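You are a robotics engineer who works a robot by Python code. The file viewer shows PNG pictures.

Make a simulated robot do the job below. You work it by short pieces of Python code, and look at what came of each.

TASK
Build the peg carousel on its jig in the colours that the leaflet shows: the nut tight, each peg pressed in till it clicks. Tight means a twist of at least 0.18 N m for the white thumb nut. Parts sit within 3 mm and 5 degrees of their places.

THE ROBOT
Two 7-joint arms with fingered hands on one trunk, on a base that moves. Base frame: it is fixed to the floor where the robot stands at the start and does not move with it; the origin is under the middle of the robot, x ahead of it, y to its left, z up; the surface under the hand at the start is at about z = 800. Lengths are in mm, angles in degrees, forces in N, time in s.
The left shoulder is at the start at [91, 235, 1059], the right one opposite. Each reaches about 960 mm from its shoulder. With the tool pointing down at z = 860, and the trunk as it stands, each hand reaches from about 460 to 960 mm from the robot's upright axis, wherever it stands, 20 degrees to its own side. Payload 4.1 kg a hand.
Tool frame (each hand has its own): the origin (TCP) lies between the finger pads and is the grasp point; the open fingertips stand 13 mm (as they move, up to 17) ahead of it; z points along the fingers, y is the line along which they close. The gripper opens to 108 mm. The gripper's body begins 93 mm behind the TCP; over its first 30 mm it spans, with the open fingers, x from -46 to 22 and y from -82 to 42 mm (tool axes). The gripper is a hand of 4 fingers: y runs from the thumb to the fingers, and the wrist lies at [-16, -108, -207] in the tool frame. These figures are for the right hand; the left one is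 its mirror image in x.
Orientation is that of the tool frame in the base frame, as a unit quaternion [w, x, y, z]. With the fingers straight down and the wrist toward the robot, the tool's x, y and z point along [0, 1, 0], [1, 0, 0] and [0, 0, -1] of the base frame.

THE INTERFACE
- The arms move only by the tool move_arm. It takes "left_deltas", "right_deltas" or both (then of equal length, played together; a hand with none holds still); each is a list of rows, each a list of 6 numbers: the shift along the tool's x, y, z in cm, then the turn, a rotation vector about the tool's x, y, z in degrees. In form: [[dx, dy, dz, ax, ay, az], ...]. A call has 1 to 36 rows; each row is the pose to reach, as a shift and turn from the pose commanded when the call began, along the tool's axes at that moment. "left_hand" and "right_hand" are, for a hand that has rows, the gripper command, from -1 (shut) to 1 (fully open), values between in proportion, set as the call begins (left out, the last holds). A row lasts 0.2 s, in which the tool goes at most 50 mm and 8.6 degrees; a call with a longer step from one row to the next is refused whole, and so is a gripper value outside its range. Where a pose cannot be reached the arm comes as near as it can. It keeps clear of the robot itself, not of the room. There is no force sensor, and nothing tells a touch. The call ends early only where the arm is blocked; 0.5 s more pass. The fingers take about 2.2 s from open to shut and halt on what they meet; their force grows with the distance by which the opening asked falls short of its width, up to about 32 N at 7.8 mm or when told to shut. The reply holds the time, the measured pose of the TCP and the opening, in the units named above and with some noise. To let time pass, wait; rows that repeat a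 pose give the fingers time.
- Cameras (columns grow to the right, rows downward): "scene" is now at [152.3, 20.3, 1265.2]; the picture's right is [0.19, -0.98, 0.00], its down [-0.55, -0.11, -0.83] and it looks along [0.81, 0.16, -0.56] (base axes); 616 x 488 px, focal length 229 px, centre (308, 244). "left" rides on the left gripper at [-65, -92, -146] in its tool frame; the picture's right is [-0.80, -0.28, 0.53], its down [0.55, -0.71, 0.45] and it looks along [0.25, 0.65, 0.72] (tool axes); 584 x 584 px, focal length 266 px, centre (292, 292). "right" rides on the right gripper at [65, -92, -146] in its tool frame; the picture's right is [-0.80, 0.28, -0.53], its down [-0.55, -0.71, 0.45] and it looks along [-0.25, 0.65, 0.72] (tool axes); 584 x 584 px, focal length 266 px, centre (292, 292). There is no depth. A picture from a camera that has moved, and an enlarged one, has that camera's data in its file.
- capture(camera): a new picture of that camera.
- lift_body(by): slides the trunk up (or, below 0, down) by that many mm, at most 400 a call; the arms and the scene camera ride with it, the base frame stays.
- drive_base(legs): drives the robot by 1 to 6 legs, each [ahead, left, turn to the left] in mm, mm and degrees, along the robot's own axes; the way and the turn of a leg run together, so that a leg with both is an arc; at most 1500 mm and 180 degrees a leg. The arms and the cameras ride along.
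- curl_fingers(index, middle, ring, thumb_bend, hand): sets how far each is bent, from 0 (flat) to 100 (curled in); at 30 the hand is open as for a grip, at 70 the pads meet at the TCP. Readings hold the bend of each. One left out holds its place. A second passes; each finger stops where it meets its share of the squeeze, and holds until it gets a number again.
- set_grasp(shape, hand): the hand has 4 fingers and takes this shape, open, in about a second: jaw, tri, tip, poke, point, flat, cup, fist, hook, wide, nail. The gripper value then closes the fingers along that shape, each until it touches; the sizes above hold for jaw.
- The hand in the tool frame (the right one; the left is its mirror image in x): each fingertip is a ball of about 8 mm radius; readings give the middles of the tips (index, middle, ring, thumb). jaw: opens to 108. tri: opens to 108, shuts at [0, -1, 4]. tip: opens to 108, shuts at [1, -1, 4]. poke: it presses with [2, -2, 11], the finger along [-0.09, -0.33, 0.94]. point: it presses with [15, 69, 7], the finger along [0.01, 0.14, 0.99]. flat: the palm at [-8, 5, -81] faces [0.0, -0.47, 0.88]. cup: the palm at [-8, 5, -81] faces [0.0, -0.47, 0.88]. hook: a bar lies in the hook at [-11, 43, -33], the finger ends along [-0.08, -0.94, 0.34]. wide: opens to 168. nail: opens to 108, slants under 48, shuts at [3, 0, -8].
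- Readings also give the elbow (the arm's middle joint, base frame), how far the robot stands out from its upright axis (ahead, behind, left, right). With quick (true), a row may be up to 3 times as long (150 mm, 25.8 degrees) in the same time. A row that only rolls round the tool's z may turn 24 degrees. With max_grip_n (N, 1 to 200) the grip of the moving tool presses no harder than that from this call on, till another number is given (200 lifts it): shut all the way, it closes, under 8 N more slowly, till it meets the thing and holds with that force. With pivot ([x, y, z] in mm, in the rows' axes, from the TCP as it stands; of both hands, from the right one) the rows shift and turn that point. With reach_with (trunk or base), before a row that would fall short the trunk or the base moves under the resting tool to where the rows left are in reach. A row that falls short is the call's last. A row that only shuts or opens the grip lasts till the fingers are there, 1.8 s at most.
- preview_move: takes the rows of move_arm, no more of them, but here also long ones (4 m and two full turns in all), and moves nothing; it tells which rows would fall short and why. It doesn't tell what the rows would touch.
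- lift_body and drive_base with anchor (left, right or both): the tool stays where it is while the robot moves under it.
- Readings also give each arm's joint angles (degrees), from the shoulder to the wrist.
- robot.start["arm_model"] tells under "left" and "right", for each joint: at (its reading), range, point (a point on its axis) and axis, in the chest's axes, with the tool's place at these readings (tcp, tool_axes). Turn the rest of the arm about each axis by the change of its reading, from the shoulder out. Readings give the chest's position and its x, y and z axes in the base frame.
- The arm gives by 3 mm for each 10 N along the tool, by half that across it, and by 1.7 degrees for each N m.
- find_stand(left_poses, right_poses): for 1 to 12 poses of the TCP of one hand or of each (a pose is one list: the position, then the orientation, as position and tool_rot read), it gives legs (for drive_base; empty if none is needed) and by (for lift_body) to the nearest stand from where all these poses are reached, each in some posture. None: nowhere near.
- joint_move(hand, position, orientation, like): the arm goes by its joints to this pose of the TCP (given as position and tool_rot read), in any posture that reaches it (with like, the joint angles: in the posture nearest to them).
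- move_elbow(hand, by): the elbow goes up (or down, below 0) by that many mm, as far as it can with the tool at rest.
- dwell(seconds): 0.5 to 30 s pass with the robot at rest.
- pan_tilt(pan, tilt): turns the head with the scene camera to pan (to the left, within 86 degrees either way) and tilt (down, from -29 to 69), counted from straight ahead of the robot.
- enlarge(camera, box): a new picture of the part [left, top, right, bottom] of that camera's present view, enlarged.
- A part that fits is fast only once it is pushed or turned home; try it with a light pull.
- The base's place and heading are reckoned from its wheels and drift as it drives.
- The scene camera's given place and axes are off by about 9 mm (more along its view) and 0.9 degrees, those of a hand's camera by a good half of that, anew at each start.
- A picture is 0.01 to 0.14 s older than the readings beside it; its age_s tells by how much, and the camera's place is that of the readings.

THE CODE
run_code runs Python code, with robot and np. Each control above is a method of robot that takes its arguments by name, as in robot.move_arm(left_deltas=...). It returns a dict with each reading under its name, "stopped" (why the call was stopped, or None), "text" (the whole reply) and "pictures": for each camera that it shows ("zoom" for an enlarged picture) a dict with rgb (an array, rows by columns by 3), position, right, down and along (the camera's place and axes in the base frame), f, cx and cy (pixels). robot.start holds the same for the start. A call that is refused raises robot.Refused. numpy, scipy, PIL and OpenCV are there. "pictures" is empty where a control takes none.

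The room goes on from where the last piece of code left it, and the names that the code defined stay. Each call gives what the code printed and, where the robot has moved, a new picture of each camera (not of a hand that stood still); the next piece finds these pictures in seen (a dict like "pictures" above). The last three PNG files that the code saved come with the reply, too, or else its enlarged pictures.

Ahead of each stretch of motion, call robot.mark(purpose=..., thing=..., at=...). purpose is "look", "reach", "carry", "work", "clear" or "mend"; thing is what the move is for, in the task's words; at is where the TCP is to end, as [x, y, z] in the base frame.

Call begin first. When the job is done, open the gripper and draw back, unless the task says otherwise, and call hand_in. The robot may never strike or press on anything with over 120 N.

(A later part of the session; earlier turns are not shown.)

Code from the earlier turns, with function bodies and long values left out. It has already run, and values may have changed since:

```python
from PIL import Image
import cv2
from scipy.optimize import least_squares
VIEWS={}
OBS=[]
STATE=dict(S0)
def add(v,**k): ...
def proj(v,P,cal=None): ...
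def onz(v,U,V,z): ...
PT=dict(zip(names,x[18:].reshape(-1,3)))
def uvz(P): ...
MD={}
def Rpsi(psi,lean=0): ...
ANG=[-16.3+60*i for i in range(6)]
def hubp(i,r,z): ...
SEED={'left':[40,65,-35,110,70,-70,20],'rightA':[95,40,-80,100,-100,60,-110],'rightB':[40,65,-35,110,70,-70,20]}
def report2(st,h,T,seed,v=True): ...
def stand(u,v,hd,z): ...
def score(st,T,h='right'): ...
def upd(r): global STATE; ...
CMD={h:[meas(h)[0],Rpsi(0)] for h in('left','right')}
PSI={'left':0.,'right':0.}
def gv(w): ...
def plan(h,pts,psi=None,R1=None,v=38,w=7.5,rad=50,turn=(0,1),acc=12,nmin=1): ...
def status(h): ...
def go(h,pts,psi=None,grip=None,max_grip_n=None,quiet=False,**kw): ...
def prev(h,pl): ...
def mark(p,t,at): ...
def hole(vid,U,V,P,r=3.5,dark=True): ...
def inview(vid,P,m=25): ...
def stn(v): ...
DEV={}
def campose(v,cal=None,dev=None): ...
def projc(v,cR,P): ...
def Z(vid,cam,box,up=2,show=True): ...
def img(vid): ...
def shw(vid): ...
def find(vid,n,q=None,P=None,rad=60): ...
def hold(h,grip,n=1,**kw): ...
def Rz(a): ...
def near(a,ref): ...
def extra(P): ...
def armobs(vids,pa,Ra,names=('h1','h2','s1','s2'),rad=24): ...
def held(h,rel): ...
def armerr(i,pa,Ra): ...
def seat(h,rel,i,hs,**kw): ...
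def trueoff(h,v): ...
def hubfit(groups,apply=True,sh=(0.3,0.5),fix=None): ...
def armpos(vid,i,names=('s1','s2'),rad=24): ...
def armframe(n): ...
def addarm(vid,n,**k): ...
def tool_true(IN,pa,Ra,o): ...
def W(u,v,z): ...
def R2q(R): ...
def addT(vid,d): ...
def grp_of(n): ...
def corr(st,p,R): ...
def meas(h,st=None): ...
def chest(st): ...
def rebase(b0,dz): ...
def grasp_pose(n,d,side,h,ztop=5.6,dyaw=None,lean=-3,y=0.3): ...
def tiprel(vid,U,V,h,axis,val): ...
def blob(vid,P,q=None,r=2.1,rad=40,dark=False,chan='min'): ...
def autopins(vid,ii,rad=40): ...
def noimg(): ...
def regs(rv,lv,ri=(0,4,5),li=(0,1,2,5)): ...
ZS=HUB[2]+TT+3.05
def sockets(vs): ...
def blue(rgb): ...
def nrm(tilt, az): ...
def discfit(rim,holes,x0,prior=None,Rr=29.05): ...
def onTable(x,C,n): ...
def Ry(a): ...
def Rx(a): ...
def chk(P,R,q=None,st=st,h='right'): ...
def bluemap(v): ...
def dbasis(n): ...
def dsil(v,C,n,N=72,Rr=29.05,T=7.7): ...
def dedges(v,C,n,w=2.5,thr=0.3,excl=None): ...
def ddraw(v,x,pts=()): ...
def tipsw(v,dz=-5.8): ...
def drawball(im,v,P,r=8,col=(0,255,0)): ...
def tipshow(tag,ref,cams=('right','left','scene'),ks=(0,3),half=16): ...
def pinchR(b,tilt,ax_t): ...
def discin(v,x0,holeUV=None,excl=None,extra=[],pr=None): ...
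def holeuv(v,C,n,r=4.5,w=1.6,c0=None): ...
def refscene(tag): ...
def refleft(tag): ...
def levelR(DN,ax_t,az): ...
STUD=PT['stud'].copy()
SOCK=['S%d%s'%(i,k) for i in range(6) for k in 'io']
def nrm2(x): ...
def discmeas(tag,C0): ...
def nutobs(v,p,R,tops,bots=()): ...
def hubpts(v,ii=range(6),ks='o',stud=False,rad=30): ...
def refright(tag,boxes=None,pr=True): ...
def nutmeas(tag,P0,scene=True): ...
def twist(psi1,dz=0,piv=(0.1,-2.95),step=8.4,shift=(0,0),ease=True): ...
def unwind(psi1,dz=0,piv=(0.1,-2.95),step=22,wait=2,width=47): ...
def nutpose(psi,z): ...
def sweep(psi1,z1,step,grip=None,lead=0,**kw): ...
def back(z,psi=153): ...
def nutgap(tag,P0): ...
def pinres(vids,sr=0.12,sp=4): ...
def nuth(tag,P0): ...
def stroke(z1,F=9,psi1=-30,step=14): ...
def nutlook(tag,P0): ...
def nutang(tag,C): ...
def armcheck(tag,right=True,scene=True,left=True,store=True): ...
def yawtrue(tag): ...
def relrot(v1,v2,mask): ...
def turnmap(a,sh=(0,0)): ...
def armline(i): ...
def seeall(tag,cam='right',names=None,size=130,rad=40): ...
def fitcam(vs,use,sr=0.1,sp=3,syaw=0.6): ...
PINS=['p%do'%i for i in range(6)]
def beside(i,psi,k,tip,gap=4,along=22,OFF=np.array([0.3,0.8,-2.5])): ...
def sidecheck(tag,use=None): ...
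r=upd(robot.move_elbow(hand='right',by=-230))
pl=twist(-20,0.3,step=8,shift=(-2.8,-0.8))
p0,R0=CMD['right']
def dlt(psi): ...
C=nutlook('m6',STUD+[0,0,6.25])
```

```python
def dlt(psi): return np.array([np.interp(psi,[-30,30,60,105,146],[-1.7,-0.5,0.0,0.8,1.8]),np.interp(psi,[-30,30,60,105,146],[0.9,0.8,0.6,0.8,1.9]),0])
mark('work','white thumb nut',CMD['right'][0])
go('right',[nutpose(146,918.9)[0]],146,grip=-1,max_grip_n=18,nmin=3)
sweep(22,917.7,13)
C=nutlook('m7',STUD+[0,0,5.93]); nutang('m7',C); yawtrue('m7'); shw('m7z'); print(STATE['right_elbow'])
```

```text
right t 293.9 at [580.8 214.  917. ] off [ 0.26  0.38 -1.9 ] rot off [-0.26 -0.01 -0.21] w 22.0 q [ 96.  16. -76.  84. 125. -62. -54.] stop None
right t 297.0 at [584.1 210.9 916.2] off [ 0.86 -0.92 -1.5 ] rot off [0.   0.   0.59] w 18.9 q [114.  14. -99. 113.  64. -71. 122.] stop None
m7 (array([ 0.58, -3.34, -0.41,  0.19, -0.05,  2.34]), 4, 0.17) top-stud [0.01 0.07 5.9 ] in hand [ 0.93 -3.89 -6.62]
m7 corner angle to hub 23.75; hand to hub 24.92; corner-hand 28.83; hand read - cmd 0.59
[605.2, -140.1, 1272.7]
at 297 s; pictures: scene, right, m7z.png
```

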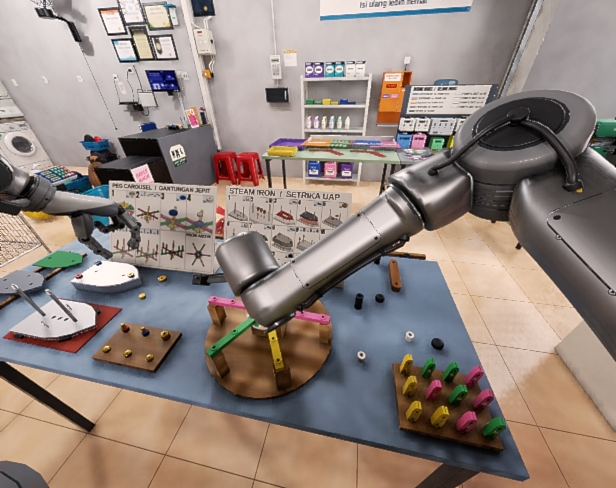

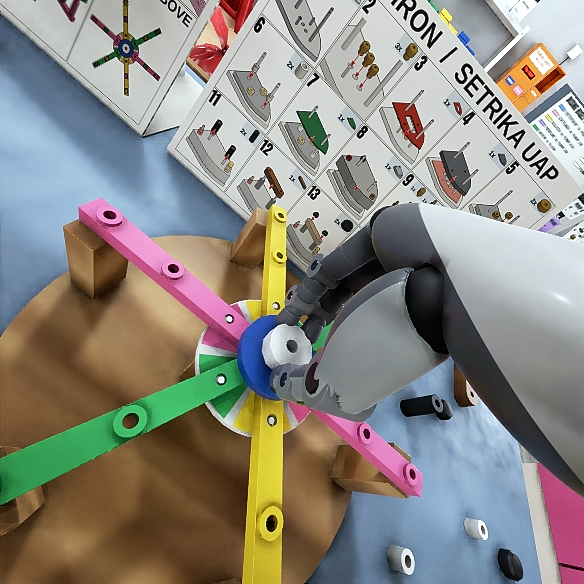

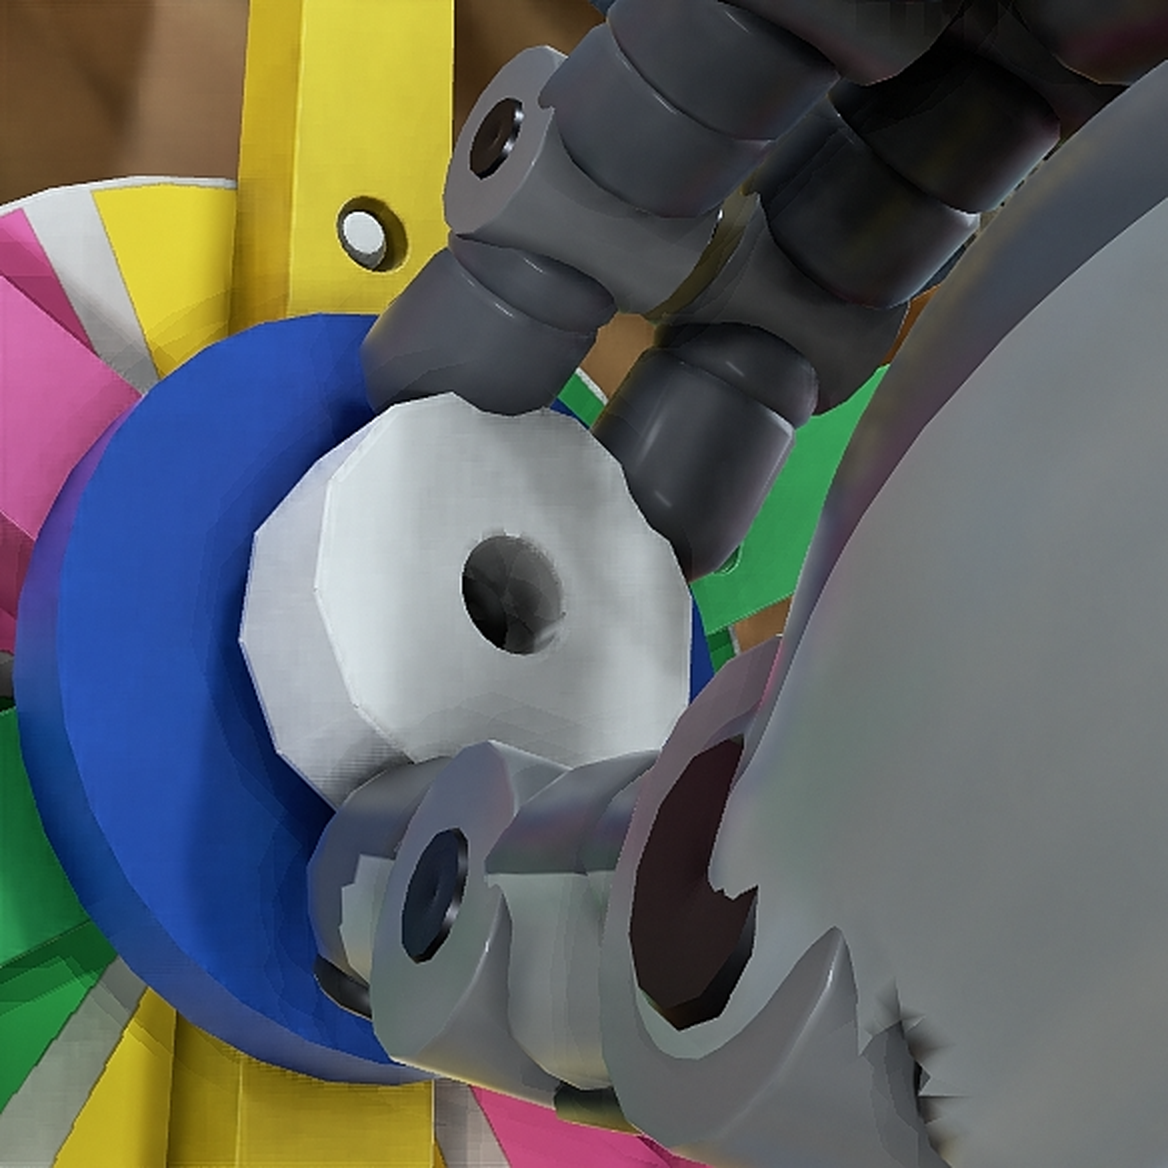

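```python
mark('clear','white thumb nut',CMD['right'][0])
hold('right',gv(46),1,max_grip_n=200)
yawtrue('m8'); m=np.zeros((584,584),np.uint8); m[5:190,5:580]=255
x=relrot('m7F','m8F',m); print('twist N m',-x[5]/1.7)
C=nutlook('m8',STUD+[0,0,5.9]); nutang('m8',C)
turnmap(-DEV[('right',STATE['clock'])][5])
armcheck('b6')
```

```text
right t 298.7 at [583.1 212.5 915.4] off [-0.14  0.68 -2.3 ] rot off [-0.22 -0.13 -0.14] w 45.8 q [114.  14. -99. 112.  64. -72. 123.] stop None
[[9.2, 30.4, 4.8], [-8.9, 30.7, 3.7], [-26.3, -7.8, -59.8], [-2.7, -31.3, 2.4]] [53.0, 53.0, 95.0, 53.0]
camera shift [ 0.22  1.74 -0.92] turn [-0.12 -0.04 -0.56] 191 109
twist N m 0.3289947575608687
m8 (array([ 1.67, -3.14,  0.61,  0.06,  0.12,  2.18]), 5, 0.15) top-stud [0.01 0.05 5.88] in hand [-0.36 -4.1  -6.66]
m8 corner angle to hub 25.25; hand to hub 24.03; corner-hand 1.22; hand read - cmd -0.14
right (array([2.58, 0.95, 0.42, 0.05, 0.07, 0.01]), 5, 0.11)
left (array([ 1.36, -0.44, -1.21,  0.05,  0.  ,  0.02]), 5, 0.28)
0 []
1 [('i', [('R1', [-0.2, -0.7]), ('R5', [-0.3, -0.7]), ('L1', [-0.4, -0.8])]), ('o', [('R1', [-0.0, -0.9]), ('L1', [-0.4, -0.9])])]
2 [('i', [('R0', [0.0, 0.6]), ('R1', [-0.0, 0.6]), ('R5', [-0.0, 0.6]), ('L1', [-0.2, 0.6])]), ('o', [('R0', [0.1, 0.9]), ('L1', [-0.2, 0.9])])]
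3 [('i', [('R2', [0.2, 0.5])])]
4 [('i', [('R3', [-0.2, 0.1])])]
5 [('i', [('R3', [0.6, -1.1]), ('R4', [0.6, -1.1]), ('R5', [0.6, -1.2])]), ('o', [('R4', [0.6, -2.0])])]
at 299 s; pictures: scene, right, none.png
```

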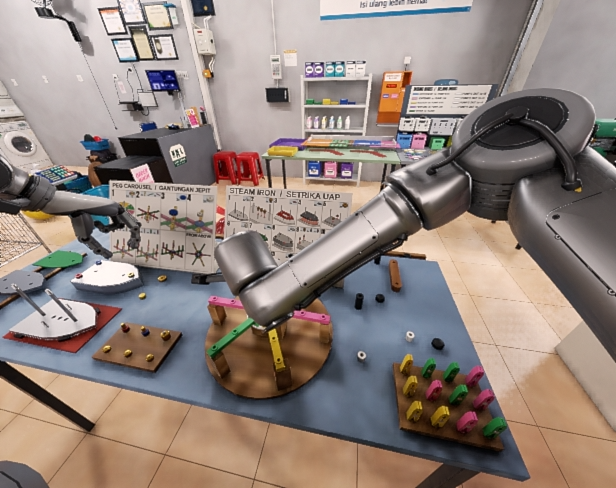

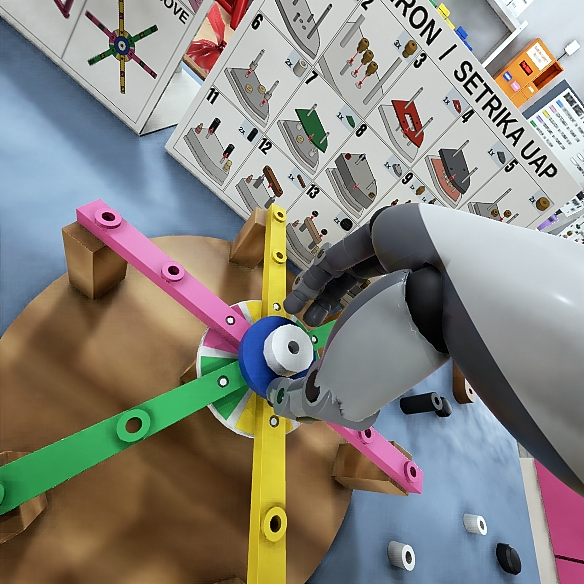

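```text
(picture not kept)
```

```python
PU=[559.3,515.1,471.3]; PV=[-261.2,-305.4,-349.5,-393.6]
TT=[('T%d%d'%(r,c),W(PU[r],PV[c],z),13.7) for r in (0,2) for c in (0,3) for z in (868,945)]
PSIP={0:73,1:133,2:13,3:73,4:133,5:13}
TS=[('S%d%s'%(i,k),hubp(i,r,z),PSIP[i]) for i in range(6) for k,r in(('i',90),('o',140)) for z in (950,1035)]
print(STATE['chest position'])
for u in (20,50,80,120):
    for v in (-130,-90,-50):
        print(u,v,[(z,score(stand(u,v,13.4,z),TT),score(stand(u,v,13.4,z),TS)) for z in (1110,1170,1230)])
```

```text
[146.4, -101.0, 1112.9]
20 -130 [(1110, ('T23', -142), ('S1o', -93)), (1170, ('T23', -126), ('S1o', -92)), (1230, ('T23', -79), ('S1o', -99))]
20 -90 [(1110, ('T20', -151), ('S1o', -74)), (1170, ('T20', -127), ('S1o', -70)), (1230, ('T20', -72), ('S1o', -76))]
20 -50 [(1110, ('T20', -154), ('S1o', -56)), (1170, ('T20', -132), ('S1o', -50)), (1230, ('T20', -81), ('S1o', -55))]
50 -130 [(1110, ('T23', -198), ('S1o', -65)), (1170, ('T23', -181), ('S1o', -63)), (1230, ('T23', -128), ('S1o', -70))]
50 -90 [(1110, ('T20', -209), ('S1o', -45)), (1170, ('T20', -177), ('S1o', -41)), (1230, ('T23', -115), ('S1o', -47))]
50 -50 [(1110, ('T20', -210), ('S1o', -28)), (1170, ('T20', -184), ('S1o', -21)), (1230, ('T20', -121), ('S1o', -26))]
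80 -130 [(1110, ('T23', -273), ('S1o', -47)), (1170, ('T23', -243), ('S1o', -35)), (1230, ('T23', -175), ('S1o', -41))]
80 -90 [(1110, ('T20', -266), ('S1o', -19)), (1170, ('T23', -228), ('S1o', -14)), (1230, ('T23', -167), ('S1o', -19))]
80 -50 [(1110, ('T20', -269), ('S5o', 9)), (1170, ('T20', -229), ('S5o', 9)), (1230, ('T20', -143), ('S5o', 10))]
120 -130 [(1110, ('T23', -344), ('S1o', -8)), (1170, ('T23', -334), ('S1o', 10)), (1230, ('T23', -239), ('S1o', -6))]
120 -90 [(1110, ('T20', -355), ('S5o', 7)), (1170, ('T23', -289), ('S5o', 7)), (1230, ('T23', -237), ('S5o', 8))]
120 -50 [(1110, ('T20', -395), ('S5o', 3)), (1170, ('T20', -269), ('S5o', 3)), (1230, ('T23', -154), ('S5o', 4))]
at 299 s; pictures: none, as the robot has not moved
```

```python
TT=[('T%d%d'%(r,c),W(PU[r],PV[c],z),13.7) for r in (0,2) for c in (0,3) for z in (868,945)]
TS=[('S%d%s'%(i,k),hubp(i,r,z),PSIP[i]) for i in range(6) for k,r in(('o',140),) for z in (950,1035)]
for u,v in ((120,-130),(80,-50),(80,30),(40,30),(100,80),(60,100)):
    print(u,v,[(z,score(stand(u,v,13.4,z),TT),score(stand(u,v,13.4,z),TS)) for z in (1230,1330,1410)])
TT2=[(n,P,103.7) for n,P,_ in TT]; PS2={0:-17,1:43,2:103,3:163,4:43,5:103}
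TS2=[('S%d%s'%(i,k),hubp(i,r,z),PS2[i]) for i in range(6) for k,r in(('o',140),) for z in (950,1035)]
print('across:')
for z in (1110,1200,1280): print(z,score(stand(120,-130,13.4,z),TT2),score(stand(120,-130,13.4,z),TS2))
report2(stand(120,-130,13.4,1110),'right',TT2+TS2,SEED['rightB']);
```

```text
120 -130 [(1230, ('T23', -239), ('S1o', -6)), (1330, ('T23', -76), ('S1o', -27)), (1410, ('T23', 7), ('S1o', -53))]
80 -50 [(1230, ('T20', -143), ('S5o', 10)), (1330, ('T20', -27), ('S1o', -21)), (1410, ('T20', 11), ('S1o', -43))]
80 30 [(1230, ('T20', -173), ('S5o', 4)), (1330, ('T20', -25), ('S5o', 10)), (1410, ('T20', 11), ('S1o', -13))]
40 30 [(1230, ('T20', -104), ('S1o', -2)), (1330, ('T20', 3), ('S1o', -23)), (1410, ('T20', 14), ('S1o', -49))]
100 80 [(1230, ('T20', -154), ('S5o', -25)), (1330, ('T20', -15), ('S3o', 5)), (1410, ('T20', 11), ('S3o', 12))]
60 100 [(1230, ('T20', -78), ('S3o', 3)), (1330, ('T20', 5), ('S3o', 8)), (1410, ('T20', 15), ('S1o', -11))]
across:
1110 ('T20', -111) ('S4o', 3)
1200 ('T20', -107) ('S4o', 3)
1280 ('T20', -57) ('S4o', 6)
right T00 103.7 err 0.0 marg 5 [ 46.  63. -44. 139.  89. -66. -12.] elbow [ 301. -539.  -90.]
right T00 103.7 err 0.0 marg 5 [ 54.  66. -39. 139. 100. -68.  -9.] elbow [ 316. -540.  -39.]
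right T03 103.7 err 0.0 marg 10 [ 30.  78. -27. 134. 106. -66. -36.] elbow [ 202. -599.  -51.]
right T03 103.7 err 0.0 marg 11 [ 37.  81. -21. 133. 116. -71. -32.] elbow [ 209. -600.  -16.]
right T20 103.7 err 110.7 marg 1 [ 33.  63. -35. 143.  82. -71.  -4.] elbow [ 251. -555. -130.]
right T20 103.7 err 111.5 marg 1 [ 43.  67. -27. 143.  98. -71.   1.] elbow [ 279. -559.  -70.]
right T23 103.7 err 45.9 marg 1 [ 11.  85. -13. 143. 106. -61. -33.] elbow [ 130. -618.  -28.]
right T23 103.7 err 36.4 marg 1 [ 16.  90.  -1. 143. 121. -65. -31.] elbow [ 134. -619.   15.]
right S0o -17 err 0.0 marg 26 [110.  16. -95.  94.  79. -89. 130.] elbow [ 446. -155.  139.]
right S0o -17 err 0.0 marg 27 [120.  18. -95.  92.  89. -88. 125.] elbow [ 418. -153.  206.]
right S1o 43 err 0.0 marg 30 [ 93.   7. -75.  82.  56. -72.  69.] elbow [ 459. -133.   23.]
right S1o 43 err 0.0 marg 33 [102.  10. -73.  80.  66. -74.  67.] elbow [ 452. -130.   89.]
right S2o 103 err 0.0 marg 25 [ 92.   2. -67.  81.  83. -59.   7.] elbow [ 449. -104.   11.]
right S2o 103 err 0.0 marg 27 [100.   4. -61.  79.  90. -64.   6.] elbow [445. -99.  66.]
right S3o 163 err 0.0 marg 25 [ 91.   2. -61.  87. 114. -77. -49.] elbow [ 451. -109.    8.]
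right S3o 163 err 0.0 marg 27 [ 98.   4. -54.  84. 119. -82. -46.] elbow [ 447. -102.   58.]
right S4o 43 err 0.0 marg 3 [104.  25. -86. 141.  55. -84. 114.] elbow [ 459. -222.  122.]
right S4o 43 err 0.0 marg 5 [114.  31. -78. 139.  71. -79. 110.] elbow [ 429. -240.  201.]
right S5o 103 err 0.0 marg 22 [ 73.  39. -57. 122.  85. -67.   6.] elbow [ 441. -375.  -34.]
right S5o 103 err 0.0 marg 24 [ 82.  41. -52. 120.  96. -70.   7.] elbow [ 447. -370.   30.]
at 299 s; pictures: none, as the robot has not moved
```

```python
import time
def best_psi(st,P,opts):
    b=None
    for ps_ in opts:
        s=min(score(st,[('x',p,ps_)])[1] for p in P)
        if b is None or s>b[1]: b=(ps_,s)
    return b
def standscore(st,full=False):
    a=score(st,TT)
    if a[1]<5 and not full: return a[1],a
    o=[best_psi(st,[hubp(i,140,952),hubp(i,140,1030),hubp(i,90,952)],[PSIP[i]]+([-47] if PSIP[i]==133 else [])) for i in range(6)]
    return min([a[1]]+[x[1] for x in o]),a,o
t0=time.time(); RES=[]
for u in (20,70,120):
    for v in (60,150,240):
        for hd in (13.4,-10):
            for z in (1250,1330,1400):
                if time.time()-t0>100: break
                s=standscore(stand(u,v,hd,z)); RES.append((s[0],u,v,hd,z,s[1:]))
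RES.sort(key=lambda a:-a[0]); print(len(RES),time.time()-t0)
for x in RES[:12]: print(x)
```

```text
54 19.862568616867065
(11, 20, 240, -10, 1250, (('T20', 25), [(73, 37), (-47, 11), (13, 33), (73, 21), (133, 29), (13, 34)]))
(11, 70, 240, -10, 1250, (('T20', 18), [(73, 46), (-47, 13), (13, 30), (73, 11), (133, 32), (13, 24)]))
(10, 70, 240, -10, 1330, (('T20', 24), [(73, 42), (-47, 10), (13, 30), (73, 15), (133, 35), (13, 28)]))
(9, 70, 150, 13.4, 1400, (('T20', 17), [(73, 45), (133, 34), (13, 18), (73, 9), (133, 18), (13, 16)]))
(9, 120, 240, -10, 1400, (('T20', 26), [(73, 45), (-47, 9), (13, 25), (73, 12), (133, 29), (13, 25)]))
(8, 20, 150, 13.4, 1400, (('T20', 21), [(73, 56), (-47, 8), (13, 24), (73, 16), (133, 27), (13, 24)]))
(8, 70, 240, -10, 1400, (('T20', 32), [(73, 37), (-47, 8), (13, 27), (73, 20), (133, 38), (13, 34)]))
(7, 70, 150, -10, 1250, (('T20', 9), [(73, 40), (-47, 7), (13, 24), (73, 16), (133, 32), (13, 22)]))
(7, 120, 60, 13.4, 1400, (('T20', 7), [(73, 37), (133, 34), (13, 13), (73, 11), (133, 11), (13, 11)]))
(6, 20, 240, 13.4, 1330, (('T20', 21), [(73, 50), (133, 24), (13, 25), (73, 6), (133, 26), (13, 19)]))
(6, 20, 240, 13.4, 1400, (('T20', 29), [(73, 56), (-47, 6), (13, 26), (73, 12), (133, 30), (13, 25)]))
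(6, 120, 240, -10, 1330, (('T20', 18), [(73, 49), (133, 16), (13, 26), (73, 6), (133, 25), (13, 19)]))
at 299 s; pictures: none, as the robot has not moved
```

```python
t0=time.time(); RES=[]
for u in (70,110,150):
    for v in (200,260,320):
        for hd in (-5,-20,-35):
            for z in (1150,1230,1310):
                if time.time()-t0>100: break
                s=standscore(stand(u,v,hd,z)); RES.append((s[0],u,v,hd,z,s[1:]))
RES.sort(key=lambda a:-a[0]); print(len(RES),time.time()-t0)
for x in RES[:16]: print(x)
```

```text
81 30.450777530670166
(18, 70, 320, -20, 1150, (('T20', 31), [(73, 35), (-47, 21), (13, 32), (73, 18), (133, 20), (13, 33)]))
(17, 70, 320, -20, 1230, (('T20', 33), [(73, 33), (-47, 17), (13, 35), (73, 18), (133, 25), (13, 36)]))
(14, 70, 260, -20, 1150, (('T20', 23), [(73, 35), (-47, 14), (13, 33), (73, 18), (133, 24), (13, 31)]))
(14, 150, 320, -35, 1150, (('T20', 31), [(73, 28), (-47, 14), (13, 28), (73, 15), (133, 21), (13, 30)]))
(12, 110, 320, -20, 1310, (('T20', 33), [(73, 38), (-47, 12), (13, 30), (73, 13), (133, 30), (13, 31)]))
(11, 70, 320, -20, 1310, (('T20', 39), [(73, 26), (-47, 11), (13, 31), (73, 21), (133, 28), (13, 39)]))
(11, 110, 260, -20, 1150, (('T20', 17), [(73, 41), (-47, 20), (13, 26), (73, 11), (133, 26), (13, 23)]))
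(11, 110, 260, -20, 1230, (('T20', 20), [(73, 39), (-47, 16), (13, 30), (73, 11), (133, 30), (13, 25)]))
(11, 110, 260, -20, 1310, (('T20', 25), [(73, 36), (-47, 11), (13, 27), (73, 14), (133, 34), (13, 28)]))
(11, 110, 320, -20, 1150, (('T20', 25), [(73, 37), (-47, 23), (13, 24), (73, 11), (133, 22), (13, 25)]))
(11, 110, 320, -20, 1230, (('T20', 28), [(73, 42), (-47, 17), (13, 26), (73, 11), (133, 27), (13, 28)]))
(10, 110, 200, -20, 1150, (('T20', 10), [(73, 39), (-47, 12), (13, 28), (73, 12), (133, 29), (13, 22)]))
(9, 70, 260, -20, 1230, (('T20', 26), [(73, 32), (-47, 9), (13, 29), (73, 18), (133, 28), (13, 33)]))
(9, 150, 320, -35, 1230, (('T20', 34), [(73, 25), (-47, 9), (13, 26), (73, 15), (133, 25), (13, 34)]))
(8, 70, 200, -5, 1230, (('T20', 9), [(73, 47), (-47, 14), (13, 28), (73, 8), (133, 28), (13, 18)]))
(8, 110, 200, -20, 1230, (('T20', 13), [(73, 36), (-47, 8), (13, 23), (73, 12), (133, 33), (13, 23)]))
at 299 s; pictures: none, as the robot has not moved
```

```python
stN=stand(70,320,-20,1130); print(stN)
TSa=[('S%d%s'%(i,k),hubp(i,r,952),ps_) for i in range(6) for k,r in(('i',90),('o',140)) for ps_ in ([133,-47] if PSIP[i]==133 else [PSIP[i]])]
report2(stN,'right',TT+TSa,SEED['rightB']);
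print(SEED)
```

```text
(np.float64(-7.77976834116275), np.float64(327.47438862384007), -20, 1130)
right T00 13.7 err 0.0 marg 47 [ 54.  51. -49.  97.  62. -62.  18.] elbow [ 365. -474. -102.]
right T00 13.7 err 0.0 marg 46 [ 62.  55. -49.  98.  69. -66.  20.] elbow [ 375. -481.  -51.]
right T03 13.7 err 0.0 marg 53 [ 58.  48. -43.  71.  75. -62.  -8.] elbow [ 385. -456.  -86.]
right T03 13.7 err 0.0 marg 48 [ 65.  52. -44.  72.  79. -67.  -6.] elbow [ 391. -463.  -42.]
right T20 13.7 err 0.0 marg 32 [ 45.  62. -44. 112.  63. -62.  21.] elbow [ 301. -536.  -98.]
right T20 13.7 err 0.0 marg 30 [ 53.  66. -44. 114.  71. -65.  23.] elbow [ 311. -542.  -47.]
right T23 13.7 err 0.0 marg 54 [ 48.  60. -39.  88.  77. -61.  -4.] elbow [ 317. -527.  -88.]
right T23 13.7 err 0.0 marg 49 [ 55.  64. -40.  90.  82. -66.  -2.] elbow [ 323. -533.  -43.]
right S0i 73 err 0.0 marg 42 [ 80.  22. -54.  72.  95. -73. -32.] elbow [ 468. -253.  -27.]
right S0o 73 err 0.0 marg 37 [ 85.  14. -50.  50.  96. -77. -45.] elbow [ 469. -194.   -9.]
right S1i 133 err 27.6 marg 5 [  90.   -4.  -36.   35.   91. -110.  -93.] elbow [437. -76.  -0.]
right S1i -47 err 0.0 marg 24 [104.   9. -90.  82.  72. -91. 122.] elbow [ 449. -121.   88.]
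right S1o 133 err 68.4 marg 8 [  93.   -7.  -37.   29.   90. -107.  -95.] elbow [427. -54.  13.]
right S1o -47 err 0.0 marg 22 [102.  -1. -86.  65.  68. -92. 114.] elbow [433. -68.  56.]
right S2i 13 err 0.0 marg 32 [ 87.  23. -77. 112.  52. -77.  78.] elbow [ 472. -246.   13.]
right S2o 13 err 0.0 marg 34 [ 91.  18. -79. 110.  52. -77.  83.] elbow [ 471. -202.   26.]
right S3i 73 err 0.0 marg 27 [ 73.  34. -59. 117.  85. -66.   1.] elbow [ 450. -346.  -45.]
right S3o 73 err 0.0 marg 18 [ 73.  36. -60. 126.  81. -66.   9.] elbow [ 447. -354.  -48.]
right S4i 133 err 0.0 marg 22 [ 84.  32. -63.  86. 125. -93. -79.] elbow [ 465. -306.   17.]
right S4i -47 err 0.0 marg 21 [107.  33. -97. 123.  72. -90. 140.] elbow [ 448. -274.  150.]
right S4o 133 err 0.0 marg 24 [ 82.  39. -63.  96. 126. -91. -77.] elbow [ 452. -357.   18.]
right S4o -47 err 0.0 marg 12 [105.  40. -98. 132.  70. -91. 142.] elbow [ 440. -317.  152.]
right S5i 13 err 0.0 marg 33 [ 75.  39. -66. 111.  55. -72.  55.] elbow [ 443. -372.  -29.]
right S5o 13 err 0.0 marg 36 [ 72.  42. -62. 108.  57. -71.  48.] elbow [ 432. -396.  -36.]
{'left': [40, 65, -35, 110, 70, -70, 20], 'rightA': [95, 40, -80, 100, -100, 60, -110], 'rightB': [40, 65, -35, 110, 70, -70, 20]}
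at 299 s; pictures: none, as the robot has not moved
```

```python
for v,pts in (('b1',[(150,186),(285,180),(368,183)]),('n18F',[(78,168),(237,152)])):
    for t in pts: print(v,t,uvz(onz(v,*t,0)).round(0))
print('left table leg foot',uvz(onz('d1s',182,858,0)).round(0))
x,y,hd=STATE['robot x, y, heading']; D=Rz(-hd)@np.array([stN[0]-x,stN[1]-y,0]); th=-20-hd
leg=(Rz(-th/2)@D)[:2]/np.sinc(th/360); print(D,leg,th)
for f in np.linspace(0,1,6):
    d=Rz(hd)@Rz(th*f/2)@np.r_[leg*f,0]*np.sinc(th*f/360); B=np.array([x,y,0])+d
    print(uvz(B).round(0),[uvz(B+Rz(th*f)@(np.array(STATE[k])-[x,y,0])).round(0).tolist() for k in ('left_position','right_position','left_elbow','right_elbow')])
```

```text
b1 (150, 186) [-426.  484.    0.]
b1 (285, 180) [-415. 1412.    0.]
b1 (368, 183) [-320. 2550.    0.]
n18F (78, 168) [-419.  467.    0.]
n18F (237, 152) [-414. 1414.    0.]
left table leg foot [ 464. 1008.    0.]
[-44.13 452.01   0.  ] [-174.62  426.27] -33.4
[ 112. -132.    0.] [[601.0, 395.0, 1041.0], [617.0, 68.0, 915.0], [164.0, 467.0, 1232.0], [553.0, -273.0, 1273.0]]
[ 82. -45.   0.] [[630.0, 421.0, 1041.0], [607.0, 95.0, 915.0], [204.0, 545.0, 1232.0], [504.0, -236.0, 1273.0]]
[63. 45.  0.] [[661.0, 445.0, 1041.0], [601.0, 124.0, 915.0], [253.0, 616.0, 1232.0], [460.0, -193.0, 1273.0]]
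[ 55. 137.   0.] [[695.0, 464.0, 1041.0], [598.0, 152.0, 915.0], [309.0, 682.0, 1232.0], [421.0, -146.0, 1273.0]]
[ 57. 229.   0.] [[731.0, 479.0, 1041.0], [598.0, 181.0, 915.0], [373.0, 741.0, 1232.0], [388.0, -95.0, 1273.0]]
[ 70. 320.   0.] [[768.0, 490.0, 1041.0], [602.0, 209.0, 915.0], [444.0, 792.0, 1232.0], [361.0, -40.0, 1273.0]]
at 299 s; pictures: none, as the robot has not moved
```

```python
mark('clear','white thumb nut',CMD['right'][0]+[0,0,70])
go('right',[CMD['right'][0]+[0,0,70]],PSI['right'],grip=gv(30) if False else None,v=26,acc=9)
mark('reach','inner peg',W(PU[0],PV[0],870))
old={h:meas(h) for h in CMD}; oldcmd={h:[a.copy() for a in CMD[h]] for h in CMD}; b0=np.array(STATE['robot x, y, heading'])
r=upd(robot.drive_base(legs=[[float(leg[0]),float(leg[1]),float(th)]])); print(r['stopped'],STATE['robot x, y, heading'],STATE['chest position'])
b1=np.array(STATE['robot x, y, heading']); dR=Rz(b1[2]-b0[2])
for h in CMD:
    CMD[h]=[np.r_[b1[:2],0]+dR@(oldcmd[h][0]-np.r_[b0[:2],0]),dR@oldcmd[h][1]]; PSI[h]+=b1[2]-b0[2]; status(h)
```

```text
right t 300.4 at [583.9 212.4 984.7] off [ 0.66  0.58 -3.  ] rot off [-0.06 -0.1  -0.14] w 46.0 q [119.  18. -94. 112.  72. -73. 117.] stop None
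None [-6.7, 329.7, -19.9] [-5.1, 332.6, 1114.6]
left t 303.4 at [ 628.4  666.3 1041.6] off [-4.09  5.22  1.9 ] rot off [ 0.    0.   -0.06] w 33.1 q [ 110.  120. -103.  119.  109.  -56.   -6.] stop None
right t 303.4 at [534.5 353.1 985.3] off [-1.64  4.51 -2.4 ] rot off [-0.07  0.09 -0.15] w 46.0 q [119.  18. -94. 112.  72. -73. 117.] stop None
at 303 s; pictures: scene, right, left
```

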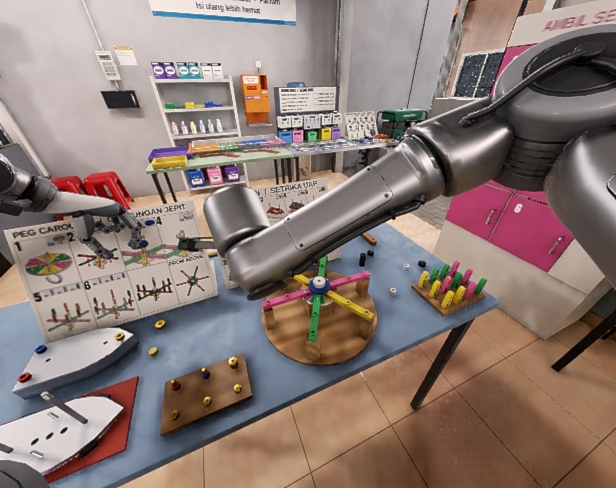

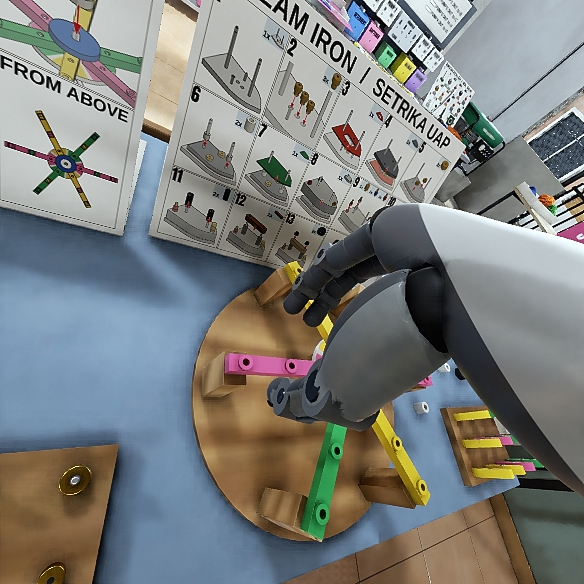

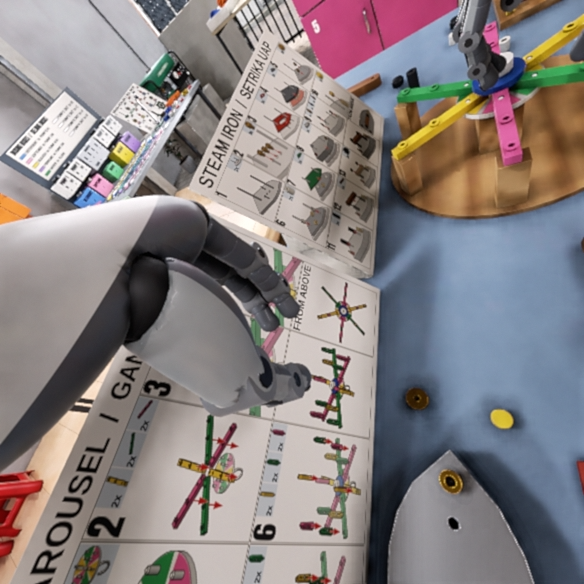

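```python
Z('L1','right',[0,95,130,225]); Z('L2','left',[300,335,385,435]); Z('L3','left',[295,425,385,525])
```

```text
at 303 s; pictures: L1.png, L2.png, L3.png
```

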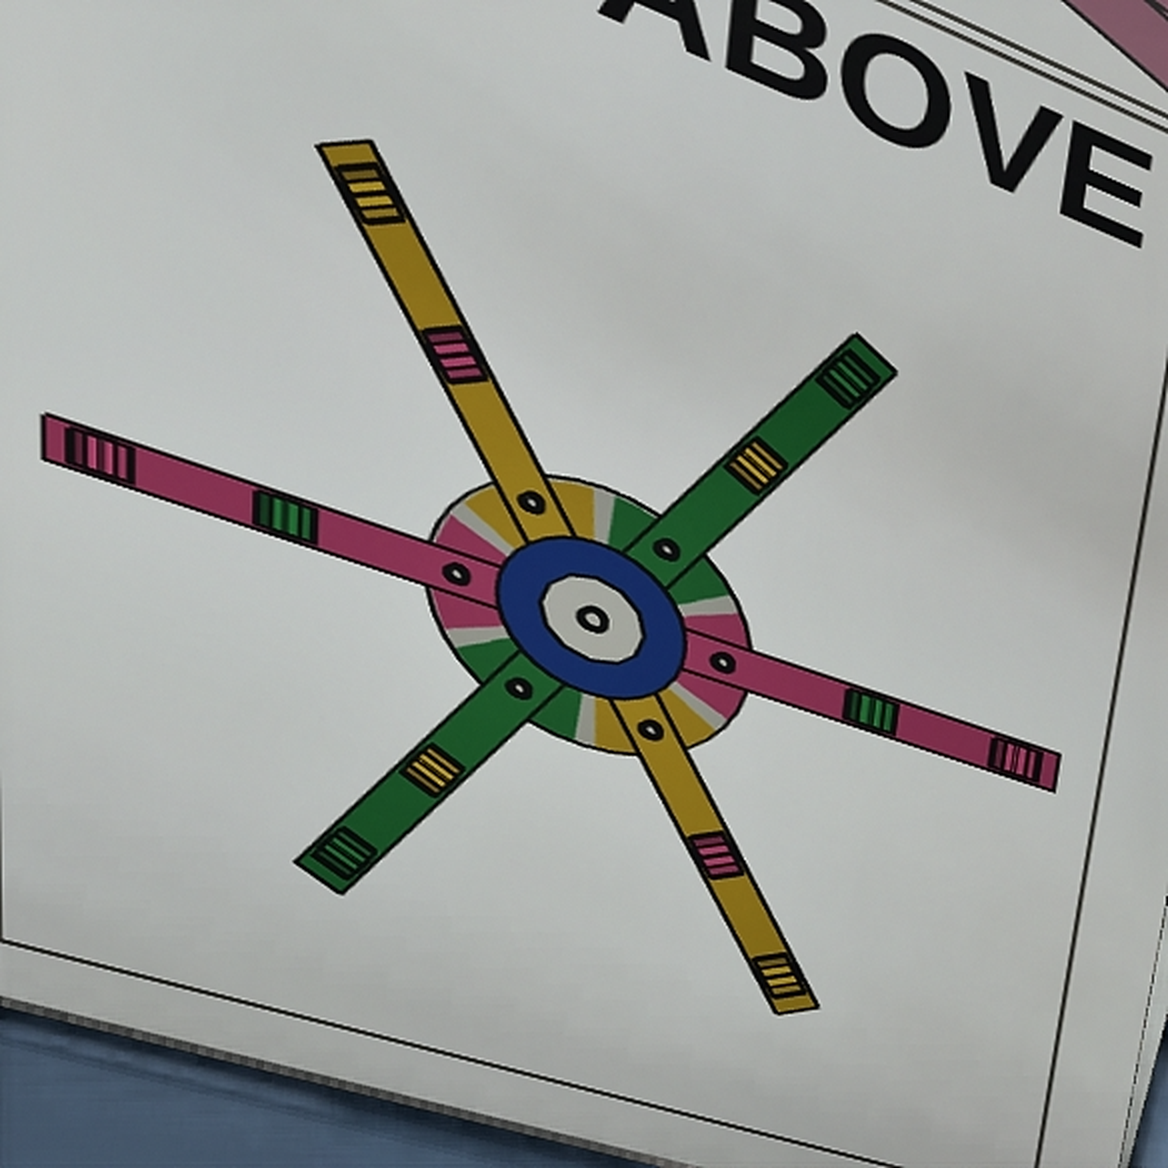

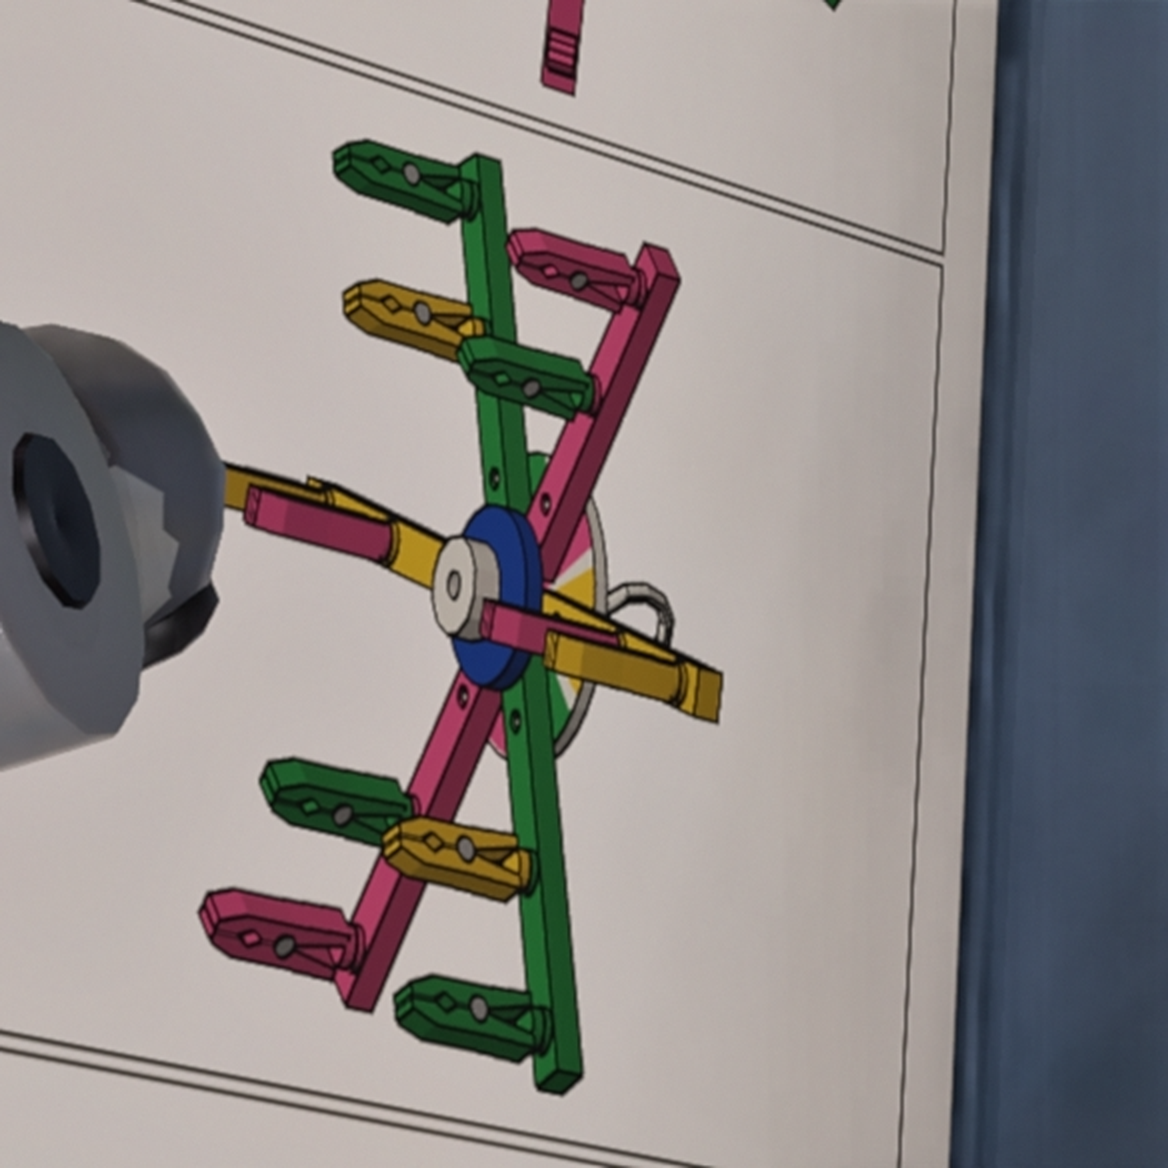

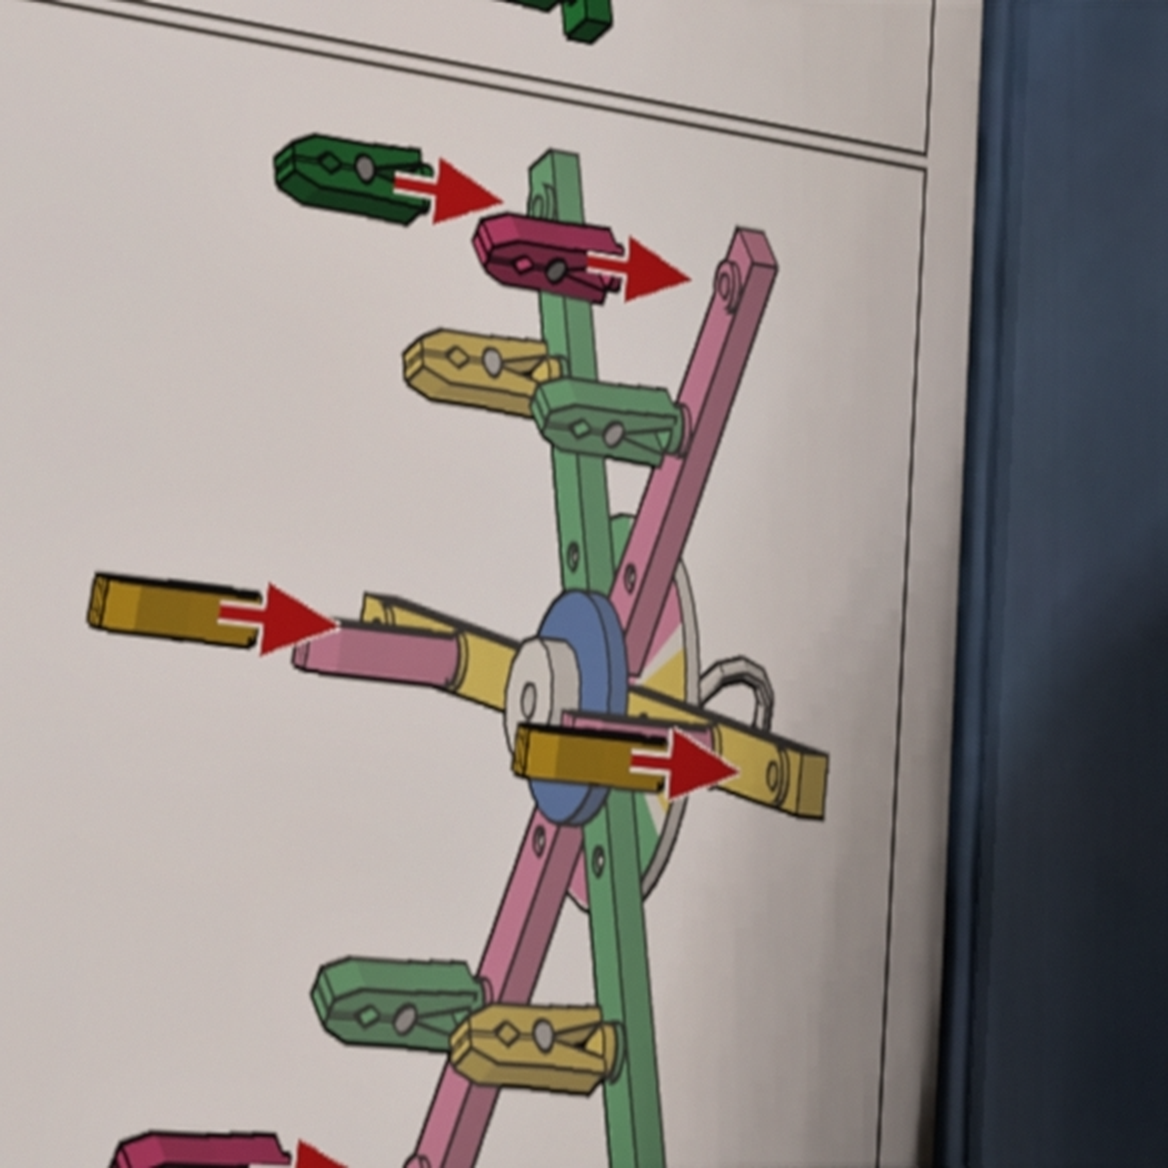

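```python
Z('r0s','scene',[258,245,378,365]); im=img('r0s').copy()
for n in SOCK+PINS:
    q=proj('r0s',PT[n]); cv2.circle(im,(int(q[0]),int(q[1])),3,(255,0,0),-1)
Image.fromarray(im).save('r0s.png')
Z('r0t','scene',[405,245,495,325]); im=img('r0t').copy()
for r_ in range(3):
    for c_ in range(4):
        for e in 'ab':
            q=proj('r0t',PT['T%d%d%s'%(r_,c_,e)]); cv2.circle(im,(int(q[0]),int(q[1])),3,(255,0,0),-1)
Image.fromarray(im).save('r0t.png')
```

```text
at 303 s; pictures: r0s.png, r0t.png
```

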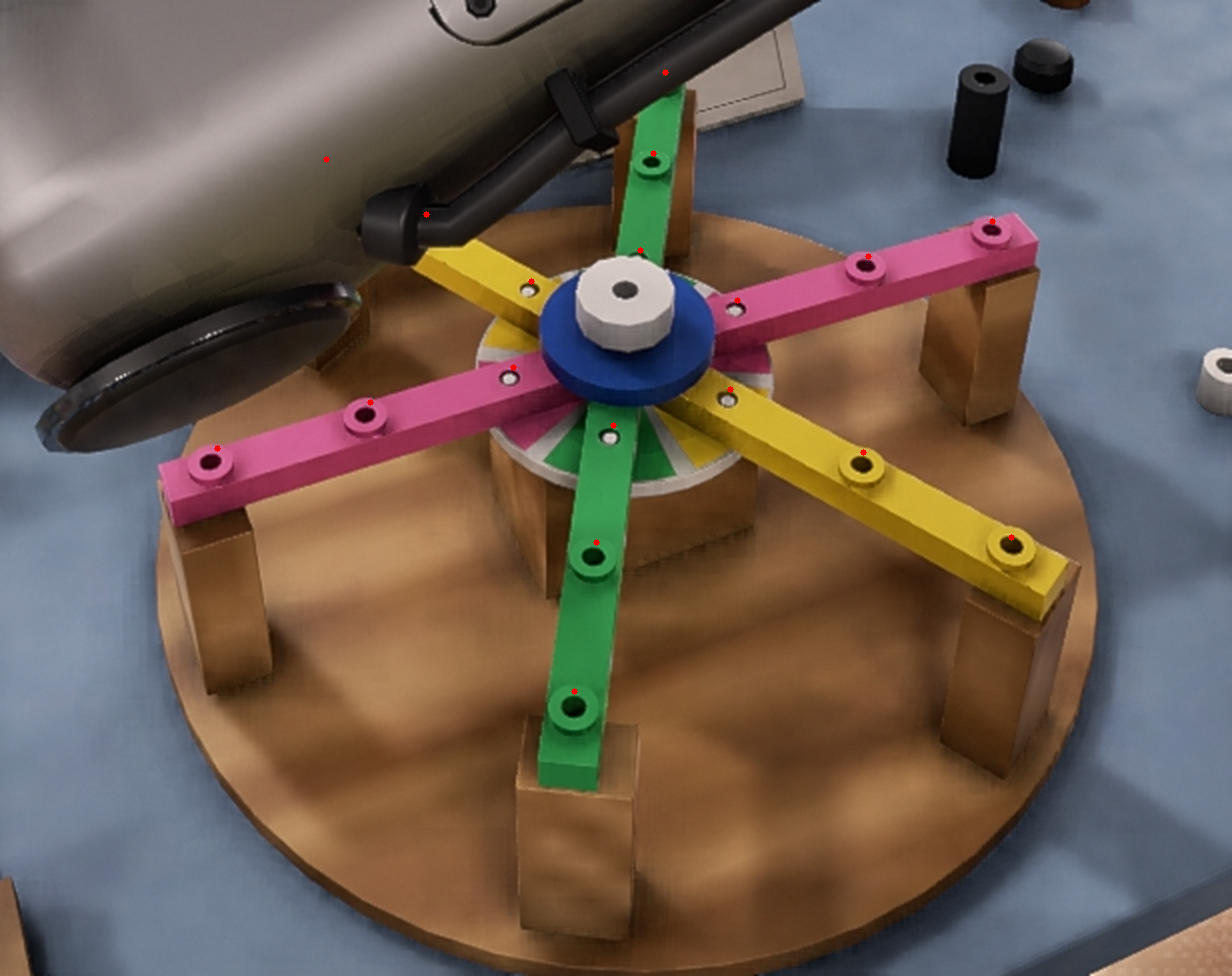

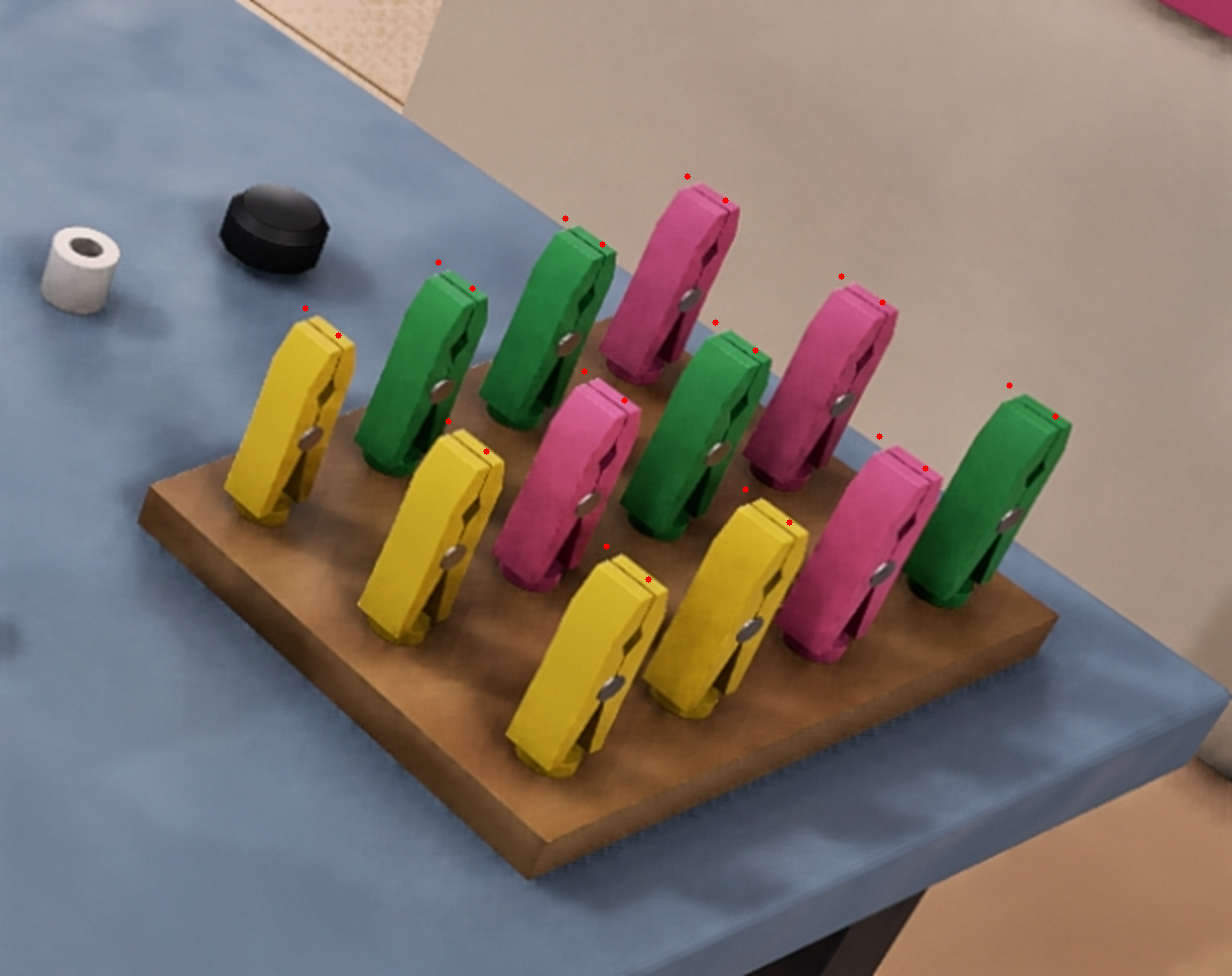

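```python
PT['tc']=np.array([617.74,-98.57,820.21]); PT['w1t']=np.array([705.59,-127.26,824.5])
for n,t in dict(p1o=(528,291),p2o=(510,379),p3o=(609,437),p4o=(727,401),p5o=(735,310)).items():
    add('r0s',**{n:hole('r0s',*t,PT[n],r=2.1,dark=False)[0]})
add('r0t',tc=(151,484),w1t=hole('r0t',86,246,PT['w1t'],r=4.4)[0])
O=[o for o in OBS if o[0] in('r0s','r0t')]
def res(c):
    r=[]
    for o in O:
        v=dict(VIEWS[o[0]]); v['st']=dict(v['st'],corr=c[:3]); cR=campose(v,None,{stn(v):np.r_[0,0,c[3],c[4:6],0]}); r+=list(projc(v,cR,PT[o[1]])-o[2:])
    return np.r_[r,c[3]/1.0,c[4:6]/0.05]
s=least_squares(res,np.zeros(6)); print(s.x,s.fun.round(1))
STATE['corr']=s.x[:3].copy()
for v in ('r0s','r0t','L1','L2','L3'): VIEWS[v]['st']['corr']=STATE['corr']
for h,off in (('right',[0.87,0.12,-3.0]),('left',[-0.6,-0.5,1.3])):
    p,R=meas(h); PSI[h]+=STATE['corr'][2]; CMD[h]=[p-off,Rpsi(PSI[h])]; status(h)
vs,out=seeall('r1','right',rad=60); print(fitcam(vs,SOCK+PINS),list(out))
armcheck_=None
for n in SOCK:
    if inview('r0s',PT[n]):
        c,rr,e=find('r0s',n,rad=14)
        if e<0.035 and 3.1<rr<3.7:
            i=int(n[1]); P=onz('r0s',*c,ZS); print(n,(Rz(-ANG[i])@(P-hubp(i,90 if n[2]=='i' else 140,ZS)))[:2].round(1),end='; '); PT[n]=P
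noimg()
```

```text
[ 3.95 -0.63 -0.13  0.08 -0.01 -0.01] [ 0.1 -0.  -0.  -0.1  0.4 -0.2 -0.1  0.1 -0.3  0.3 -0.3  0.7  0.3 -0.9  0.1 -0.1 -0.2]
right t 303.4 at [539.24 351.27 985.3 ] off [ 0.87  0.12 -3.  ] rot off [-0.07  0.09 -0.15] w 46.0 q [119.  18. -94. 112.  72. -73. 117.] stop None
left t 303.4 at [ 633.84  664.26 1041.6 ] off [-0.6 -0.5  1.3] rot off [ 0.    0.   -0.06] w 33.1 q [ 110.  120. -103.  119.  109.  -56.   -6.] stop None
dev [ 1.01  0.32 -1.08 -0.12 -0.06 -0.28] n 7 rms 3.73
[ 1.01  0.32 -1.08 -0.12 -0.06 -0.28] ['S2i', 'S2o', 'S1o', 'S3o', 'S3i', 'S4i', 'S4o']
S0i [-0.2 -0.4]; S2i [0.1 0.8]; S2o [0.3 1.1]; S3i [0.5 0.4]; S3o [0.4 1.2]; S4i [-0.2  0. ]; S4o [-0.2  0.2]; S5i [ 0.4 -1.1]; S5o [ 0.5 -2. ];
at 303 s; pictures: none.png
```

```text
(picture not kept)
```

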